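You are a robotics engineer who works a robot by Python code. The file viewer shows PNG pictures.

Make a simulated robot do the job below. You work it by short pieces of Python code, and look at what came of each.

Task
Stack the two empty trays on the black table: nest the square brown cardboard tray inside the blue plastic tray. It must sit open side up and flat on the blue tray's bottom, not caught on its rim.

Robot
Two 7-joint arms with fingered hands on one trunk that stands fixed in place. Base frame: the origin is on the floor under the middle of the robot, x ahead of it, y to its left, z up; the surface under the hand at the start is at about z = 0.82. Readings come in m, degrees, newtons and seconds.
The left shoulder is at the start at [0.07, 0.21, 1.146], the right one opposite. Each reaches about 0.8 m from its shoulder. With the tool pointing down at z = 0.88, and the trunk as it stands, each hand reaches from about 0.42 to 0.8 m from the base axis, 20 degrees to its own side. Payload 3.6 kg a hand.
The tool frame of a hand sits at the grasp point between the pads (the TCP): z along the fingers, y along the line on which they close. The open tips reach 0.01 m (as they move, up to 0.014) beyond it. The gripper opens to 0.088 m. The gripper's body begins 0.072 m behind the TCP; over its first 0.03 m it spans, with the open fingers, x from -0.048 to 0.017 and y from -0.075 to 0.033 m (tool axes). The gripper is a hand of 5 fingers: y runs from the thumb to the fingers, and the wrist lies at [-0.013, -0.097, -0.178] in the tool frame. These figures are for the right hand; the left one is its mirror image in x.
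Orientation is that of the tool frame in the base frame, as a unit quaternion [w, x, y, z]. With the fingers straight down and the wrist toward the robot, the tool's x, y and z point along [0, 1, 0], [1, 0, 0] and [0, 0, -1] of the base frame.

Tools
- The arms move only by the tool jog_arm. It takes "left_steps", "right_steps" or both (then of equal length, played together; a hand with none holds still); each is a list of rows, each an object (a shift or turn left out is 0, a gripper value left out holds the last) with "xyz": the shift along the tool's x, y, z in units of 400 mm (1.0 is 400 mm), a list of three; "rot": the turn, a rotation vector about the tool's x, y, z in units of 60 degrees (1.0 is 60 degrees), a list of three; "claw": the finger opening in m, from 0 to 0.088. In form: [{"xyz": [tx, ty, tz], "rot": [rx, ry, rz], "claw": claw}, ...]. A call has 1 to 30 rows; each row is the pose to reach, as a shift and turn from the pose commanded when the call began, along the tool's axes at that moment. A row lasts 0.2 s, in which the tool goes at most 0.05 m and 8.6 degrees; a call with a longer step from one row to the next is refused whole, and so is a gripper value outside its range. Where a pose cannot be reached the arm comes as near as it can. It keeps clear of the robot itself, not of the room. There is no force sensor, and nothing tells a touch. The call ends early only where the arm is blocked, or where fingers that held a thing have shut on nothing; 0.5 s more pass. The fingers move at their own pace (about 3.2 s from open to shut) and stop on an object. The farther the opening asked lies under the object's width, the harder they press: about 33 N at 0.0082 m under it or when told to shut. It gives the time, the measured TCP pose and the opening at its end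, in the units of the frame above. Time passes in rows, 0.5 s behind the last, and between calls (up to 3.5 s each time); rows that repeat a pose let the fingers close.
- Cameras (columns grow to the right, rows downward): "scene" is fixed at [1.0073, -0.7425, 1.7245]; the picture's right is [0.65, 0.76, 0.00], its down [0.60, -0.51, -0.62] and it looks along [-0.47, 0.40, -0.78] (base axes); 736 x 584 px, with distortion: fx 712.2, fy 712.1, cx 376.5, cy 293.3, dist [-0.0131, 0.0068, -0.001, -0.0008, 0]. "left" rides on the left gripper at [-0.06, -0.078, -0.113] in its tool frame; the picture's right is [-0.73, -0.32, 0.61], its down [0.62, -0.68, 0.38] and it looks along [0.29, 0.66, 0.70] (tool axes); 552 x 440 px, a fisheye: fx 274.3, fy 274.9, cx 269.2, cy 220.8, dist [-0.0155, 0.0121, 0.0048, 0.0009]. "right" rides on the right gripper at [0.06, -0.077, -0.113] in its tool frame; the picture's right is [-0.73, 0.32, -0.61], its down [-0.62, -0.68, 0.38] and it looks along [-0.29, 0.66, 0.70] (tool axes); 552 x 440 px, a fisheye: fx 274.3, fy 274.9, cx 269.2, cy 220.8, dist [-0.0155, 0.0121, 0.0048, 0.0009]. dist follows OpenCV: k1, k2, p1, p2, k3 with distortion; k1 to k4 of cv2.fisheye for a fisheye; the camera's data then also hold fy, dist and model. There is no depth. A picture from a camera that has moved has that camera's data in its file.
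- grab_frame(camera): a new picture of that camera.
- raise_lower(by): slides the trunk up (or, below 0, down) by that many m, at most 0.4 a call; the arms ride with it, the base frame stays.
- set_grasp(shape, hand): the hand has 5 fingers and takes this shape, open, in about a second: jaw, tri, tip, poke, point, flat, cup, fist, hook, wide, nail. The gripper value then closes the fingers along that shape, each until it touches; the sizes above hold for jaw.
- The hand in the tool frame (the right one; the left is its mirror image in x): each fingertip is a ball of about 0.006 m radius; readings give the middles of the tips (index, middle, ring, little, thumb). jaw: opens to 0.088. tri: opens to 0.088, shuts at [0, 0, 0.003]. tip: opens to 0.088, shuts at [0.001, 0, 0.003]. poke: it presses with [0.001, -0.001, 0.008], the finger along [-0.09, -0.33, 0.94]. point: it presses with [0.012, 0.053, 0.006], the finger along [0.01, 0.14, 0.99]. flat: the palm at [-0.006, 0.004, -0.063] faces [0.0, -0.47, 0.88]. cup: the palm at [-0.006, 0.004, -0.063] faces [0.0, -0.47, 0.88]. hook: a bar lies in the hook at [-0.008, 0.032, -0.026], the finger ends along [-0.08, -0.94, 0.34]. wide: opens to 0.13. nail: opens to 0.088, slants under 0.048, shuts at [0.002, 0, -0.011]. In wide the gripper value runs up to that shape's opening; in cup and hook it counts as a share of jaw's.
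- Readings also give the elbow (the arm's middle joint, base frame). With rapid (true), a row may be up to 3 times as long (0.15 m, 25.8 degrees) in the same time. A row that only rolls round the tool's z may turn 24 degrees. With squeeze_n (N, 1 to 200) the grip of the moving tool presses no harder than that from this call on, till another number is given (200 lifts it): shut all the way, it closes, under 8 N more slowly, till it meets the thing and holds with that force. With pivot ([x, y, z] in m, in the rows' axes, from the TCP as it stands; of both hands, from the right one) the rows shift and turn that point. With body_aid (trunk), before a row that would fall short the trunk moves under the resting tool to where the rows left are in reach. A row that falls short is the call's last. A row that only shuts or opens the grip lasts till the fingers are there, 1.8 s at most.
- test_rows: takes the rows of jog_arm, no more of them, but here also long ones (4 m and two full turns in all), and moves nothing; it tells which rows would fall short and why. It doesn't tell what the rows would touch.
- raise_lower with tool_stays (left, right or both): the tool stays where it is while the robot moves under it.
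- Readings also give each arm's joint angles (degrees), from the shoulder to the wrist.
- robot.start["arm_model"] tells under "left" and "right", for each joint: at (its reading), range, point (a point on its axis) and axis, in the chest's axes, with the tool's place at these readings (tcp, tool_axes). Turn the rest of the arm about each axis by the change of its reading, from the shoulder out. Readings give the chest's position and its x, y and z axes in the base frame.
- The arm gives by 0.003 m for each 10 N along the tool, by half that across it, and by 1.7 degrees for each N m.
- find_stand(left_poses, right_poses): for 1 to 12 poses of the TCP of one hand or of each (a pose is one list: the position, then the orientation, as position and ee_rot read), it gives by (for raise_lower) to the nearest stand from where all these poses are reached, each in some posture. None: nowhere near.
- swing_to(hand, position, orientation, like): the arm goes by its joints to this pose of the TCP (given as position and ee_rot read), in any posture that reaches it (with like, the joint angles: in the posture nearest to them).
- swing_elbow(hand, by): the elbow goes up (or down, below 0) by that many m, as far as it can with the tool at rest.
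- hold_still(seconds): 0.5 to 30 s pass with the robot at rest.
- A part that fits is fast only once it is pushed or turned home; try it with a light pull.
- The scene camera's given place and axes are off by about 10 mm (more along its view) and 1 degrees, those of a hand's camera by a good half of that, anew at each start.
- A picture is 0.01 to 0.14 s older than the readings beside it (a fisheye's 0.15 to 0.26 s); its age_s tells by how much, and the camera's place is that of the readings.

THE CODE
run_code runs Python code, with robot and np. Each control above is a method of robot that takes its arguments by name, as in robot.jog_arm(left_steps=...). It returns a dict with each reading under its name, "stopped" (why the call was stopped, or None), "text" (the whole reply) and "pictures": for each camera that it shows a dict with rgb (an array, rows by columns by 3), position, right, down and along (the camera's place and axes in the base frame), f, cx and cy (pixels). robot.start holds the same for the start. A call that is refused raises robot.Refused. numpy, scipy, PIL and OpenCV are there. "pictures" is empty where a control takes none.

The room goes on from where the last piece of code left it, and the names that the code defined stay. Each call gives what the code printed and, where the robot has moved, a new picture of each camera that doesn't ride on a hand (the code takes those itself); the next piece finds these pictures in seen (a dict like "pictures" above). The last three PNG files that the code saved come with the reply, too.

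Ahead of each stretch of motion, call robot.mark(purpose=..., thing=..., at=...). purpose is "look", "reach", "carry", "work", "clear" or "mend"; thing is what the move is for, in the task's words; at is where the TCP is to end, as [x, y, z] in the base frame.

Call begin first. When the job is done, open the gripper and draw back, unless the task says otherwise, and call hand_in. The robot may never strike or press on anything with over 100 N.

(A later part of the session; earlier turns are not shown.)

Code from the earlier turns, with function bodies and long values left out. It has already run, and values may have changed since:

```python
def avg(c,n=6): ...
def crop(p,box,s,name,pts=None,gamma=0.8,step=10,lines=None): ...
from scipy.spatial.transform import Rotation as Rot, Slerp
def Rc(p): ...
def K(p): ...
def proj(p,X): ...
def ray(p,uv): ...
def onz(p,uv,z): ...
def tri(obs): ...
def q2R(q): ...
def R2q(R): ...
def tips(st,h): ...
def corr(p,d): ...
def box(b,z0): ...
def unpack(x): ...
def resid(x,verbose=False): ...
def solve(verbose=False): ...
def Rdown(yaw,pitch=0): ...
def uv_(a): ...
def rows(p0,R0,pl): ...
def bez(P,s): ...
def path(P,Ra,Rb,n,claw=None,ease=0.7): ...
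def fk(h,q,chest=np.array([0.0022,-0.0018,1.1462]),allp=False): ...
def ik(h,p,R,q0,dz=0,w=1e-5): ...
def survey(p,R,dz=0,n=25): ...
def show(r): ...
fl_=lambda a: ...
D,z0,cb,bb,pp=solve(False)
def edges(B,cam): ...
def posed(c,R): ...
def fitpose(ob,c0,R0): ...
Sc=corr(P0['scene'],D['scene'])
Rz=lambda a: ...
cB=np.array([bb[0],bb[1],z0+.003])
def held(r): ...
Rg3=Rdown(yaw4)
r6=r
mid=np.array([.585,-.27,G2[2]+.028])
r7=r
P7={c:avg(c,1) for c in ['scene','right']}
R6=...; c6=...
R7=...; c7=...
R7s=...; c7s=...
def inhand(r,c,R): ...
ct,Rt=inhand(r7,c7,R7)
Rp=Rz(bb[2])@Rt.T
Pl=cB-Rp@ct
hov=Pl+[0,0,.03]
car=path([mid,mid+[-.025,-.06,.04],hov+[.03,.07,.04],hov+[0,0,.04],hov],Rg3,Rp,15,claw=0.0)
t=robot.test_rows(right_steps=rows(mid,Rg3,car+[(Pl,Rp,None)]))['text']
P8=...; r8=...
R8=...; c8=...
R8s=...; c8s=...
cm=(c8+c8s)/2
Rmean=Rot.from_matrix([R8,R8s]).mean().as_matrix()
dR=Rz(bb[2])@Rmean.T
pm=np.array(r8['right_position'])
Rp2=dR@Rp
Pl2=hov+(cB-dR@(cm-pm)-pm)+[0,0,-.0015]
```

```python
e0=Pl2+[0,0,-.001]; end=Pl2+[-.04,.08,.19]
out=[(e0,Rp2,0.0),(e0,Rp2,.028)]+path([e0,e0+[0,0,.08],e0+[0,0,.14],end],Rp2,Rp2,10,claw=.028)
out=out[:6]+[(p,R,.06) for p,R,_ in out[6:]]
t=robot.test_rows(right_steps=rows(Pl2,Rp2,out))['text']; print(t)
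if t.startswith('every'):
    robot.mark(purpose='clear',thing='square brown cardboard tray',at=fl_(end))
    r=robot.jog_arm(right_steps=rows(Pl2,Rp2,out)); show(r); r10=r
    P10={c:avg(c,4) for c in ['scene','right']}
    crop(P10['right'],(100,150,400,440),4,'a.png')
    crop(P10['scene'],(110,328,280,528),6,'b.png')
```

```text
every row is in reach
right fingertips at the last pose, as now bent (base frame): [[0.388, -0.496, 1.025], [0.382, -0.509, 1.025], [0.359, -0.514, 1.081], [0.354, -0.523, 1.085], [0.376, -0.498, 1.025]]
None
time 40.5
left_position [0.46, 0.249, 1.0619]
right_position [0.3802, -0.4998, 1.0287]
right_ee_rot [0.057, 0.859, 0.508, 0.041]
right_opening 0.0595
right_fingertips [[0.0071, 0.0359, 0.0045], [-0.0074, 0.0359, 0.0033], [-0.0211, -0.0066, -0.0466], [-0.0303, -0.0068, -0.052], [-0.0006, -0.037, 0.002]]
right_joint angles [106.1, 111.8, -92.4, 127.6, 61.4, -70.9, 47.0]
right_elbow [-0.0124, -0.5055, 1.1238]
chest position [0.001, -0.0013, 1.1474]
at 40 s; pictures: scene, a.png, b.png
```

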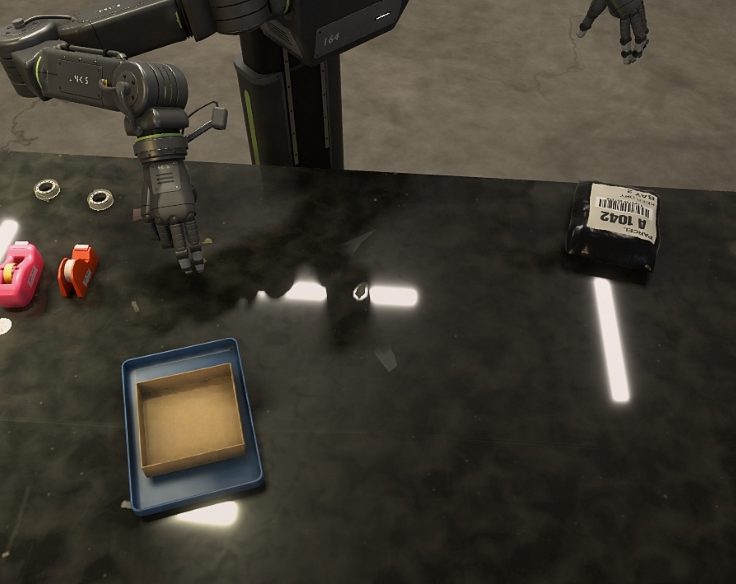

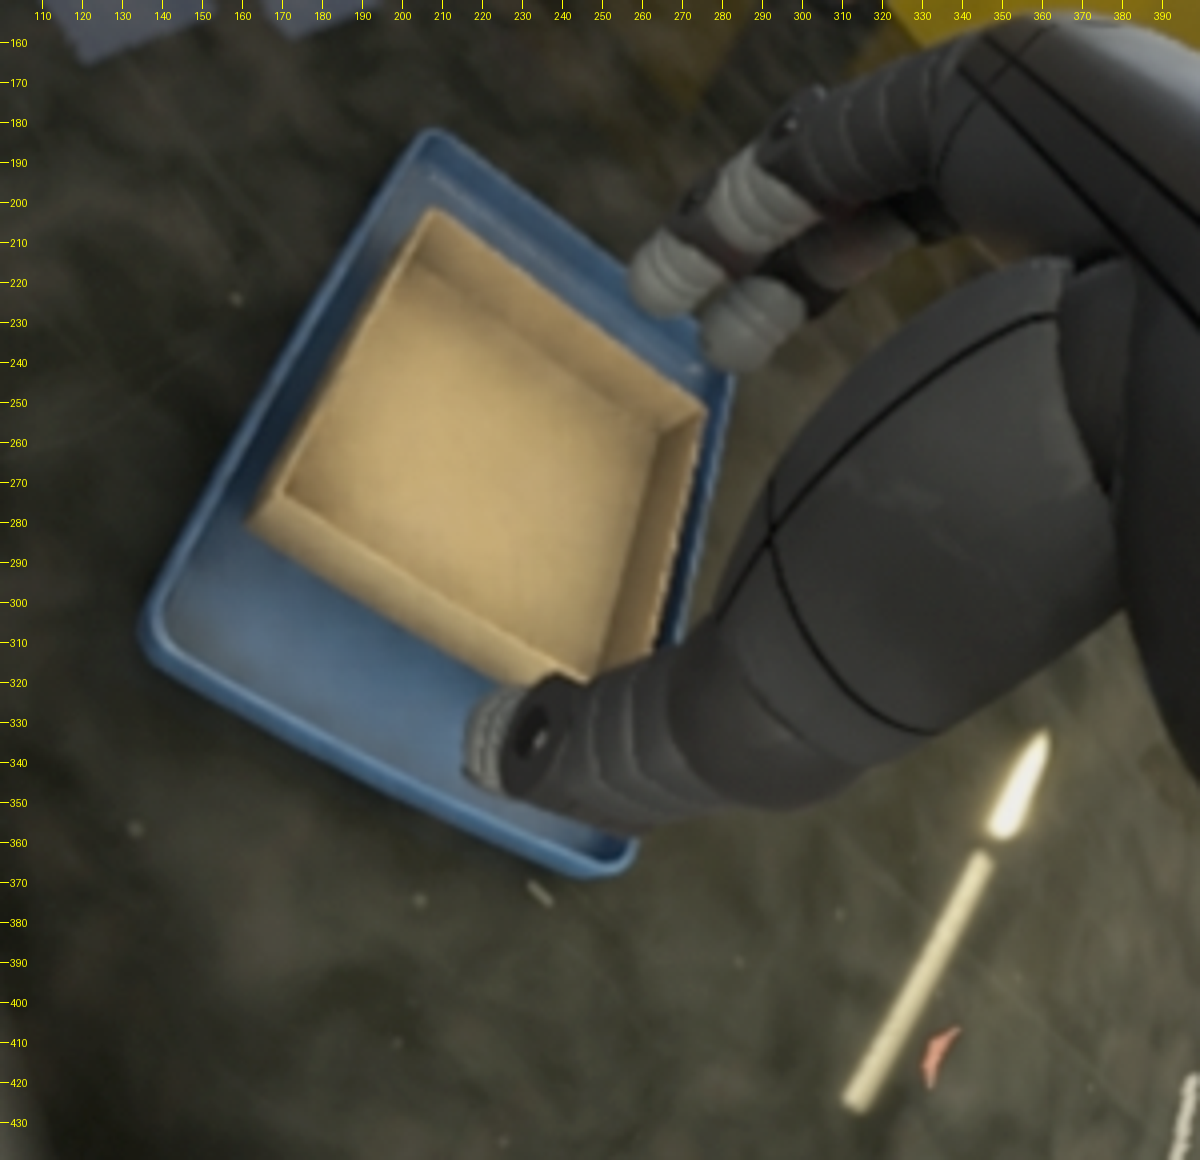

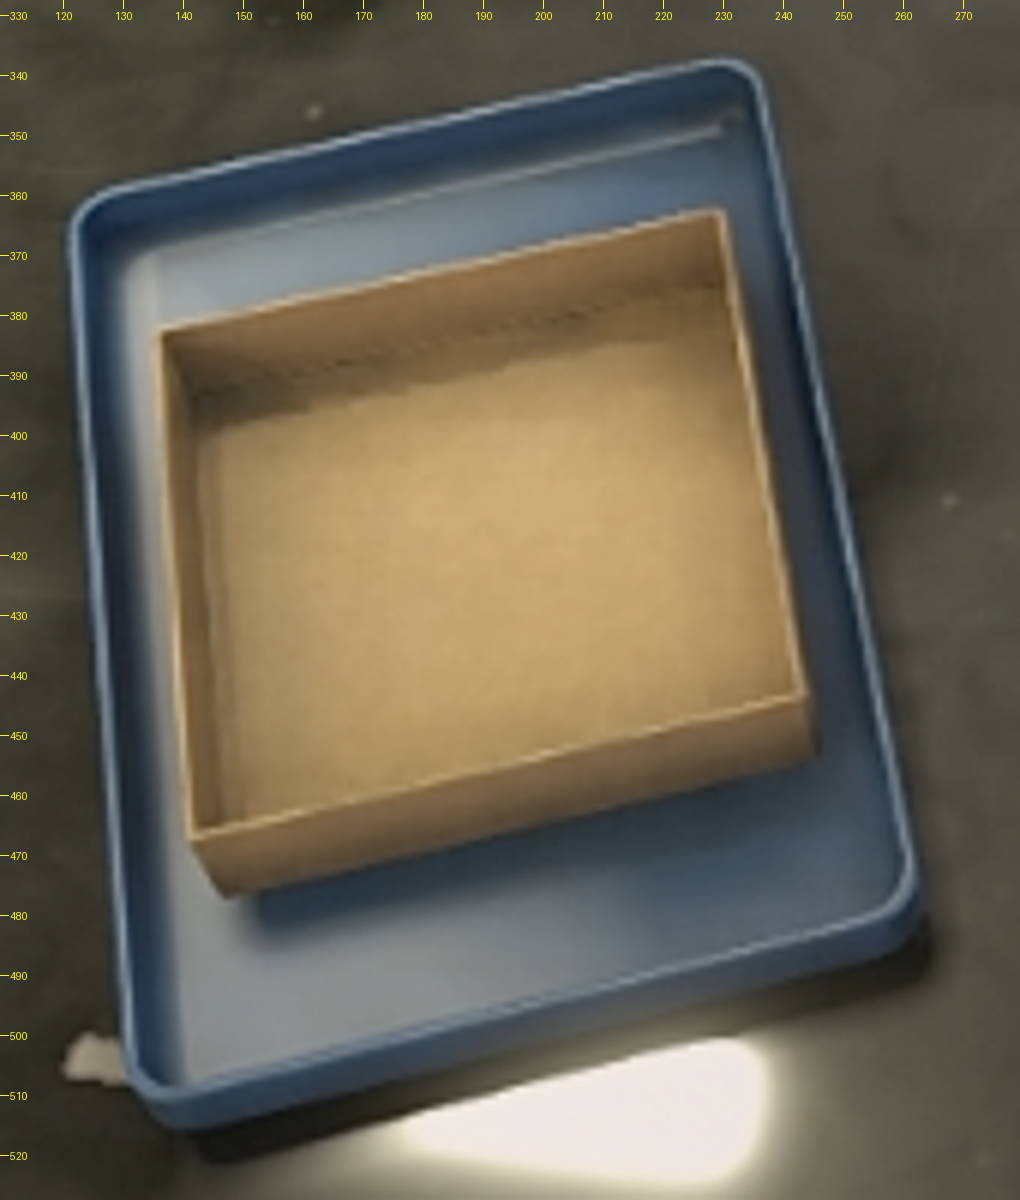

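```python
cf,Rf=fitpose([(Sc,{'A':(135,382.2),'B':(141,467.2),'C':(243.7,443.2),'D':(230,361.8),'b':(147,477.3),'c':(246.3,453.3)}),
 (corr(P10['right'],D['right']),{'C':(207.5,200.5),'B':(276.8,251.5),'D':(168,272.5),'d':(160.3,280)})],cB,Rz(bb[2]))
for k,X in posed(cf,Rf).items():
    if k.islower():
        L=Rz(bb[2]).T@(X-[bb[0],bb[1],z0]); print(k,'gap to rim (long, short)',bb[3]/2-abs(L[0]),bb[4]/2-abs(L[1]),'over table',L[2])
```

```text
centre [ 0.4791 -0.6069  0.8227] yaw,pitch,roll [-25.8559   0.0334   0.2263] rms 0.5350255711703852
a gap to rim (long, short) 0.05111641086074939 0.020679011254774587 over table 0.00290600732040458
b gap to rim (long, short) 0.05189649895078535 0.019069296861932886 over table 0.002827529322573352
c gap to rim (long, short) 0.05028939409189062 0.014850615057040481 over table 0.003358985005305737
d gap to rim (long, short) 0.052723515719644065 0.013240900664198807 over table 0.0034374630031369646
at 40 s; pictures: none, as the robot has not moved
```

Request:
hand_in()

```text
Handed in.
```

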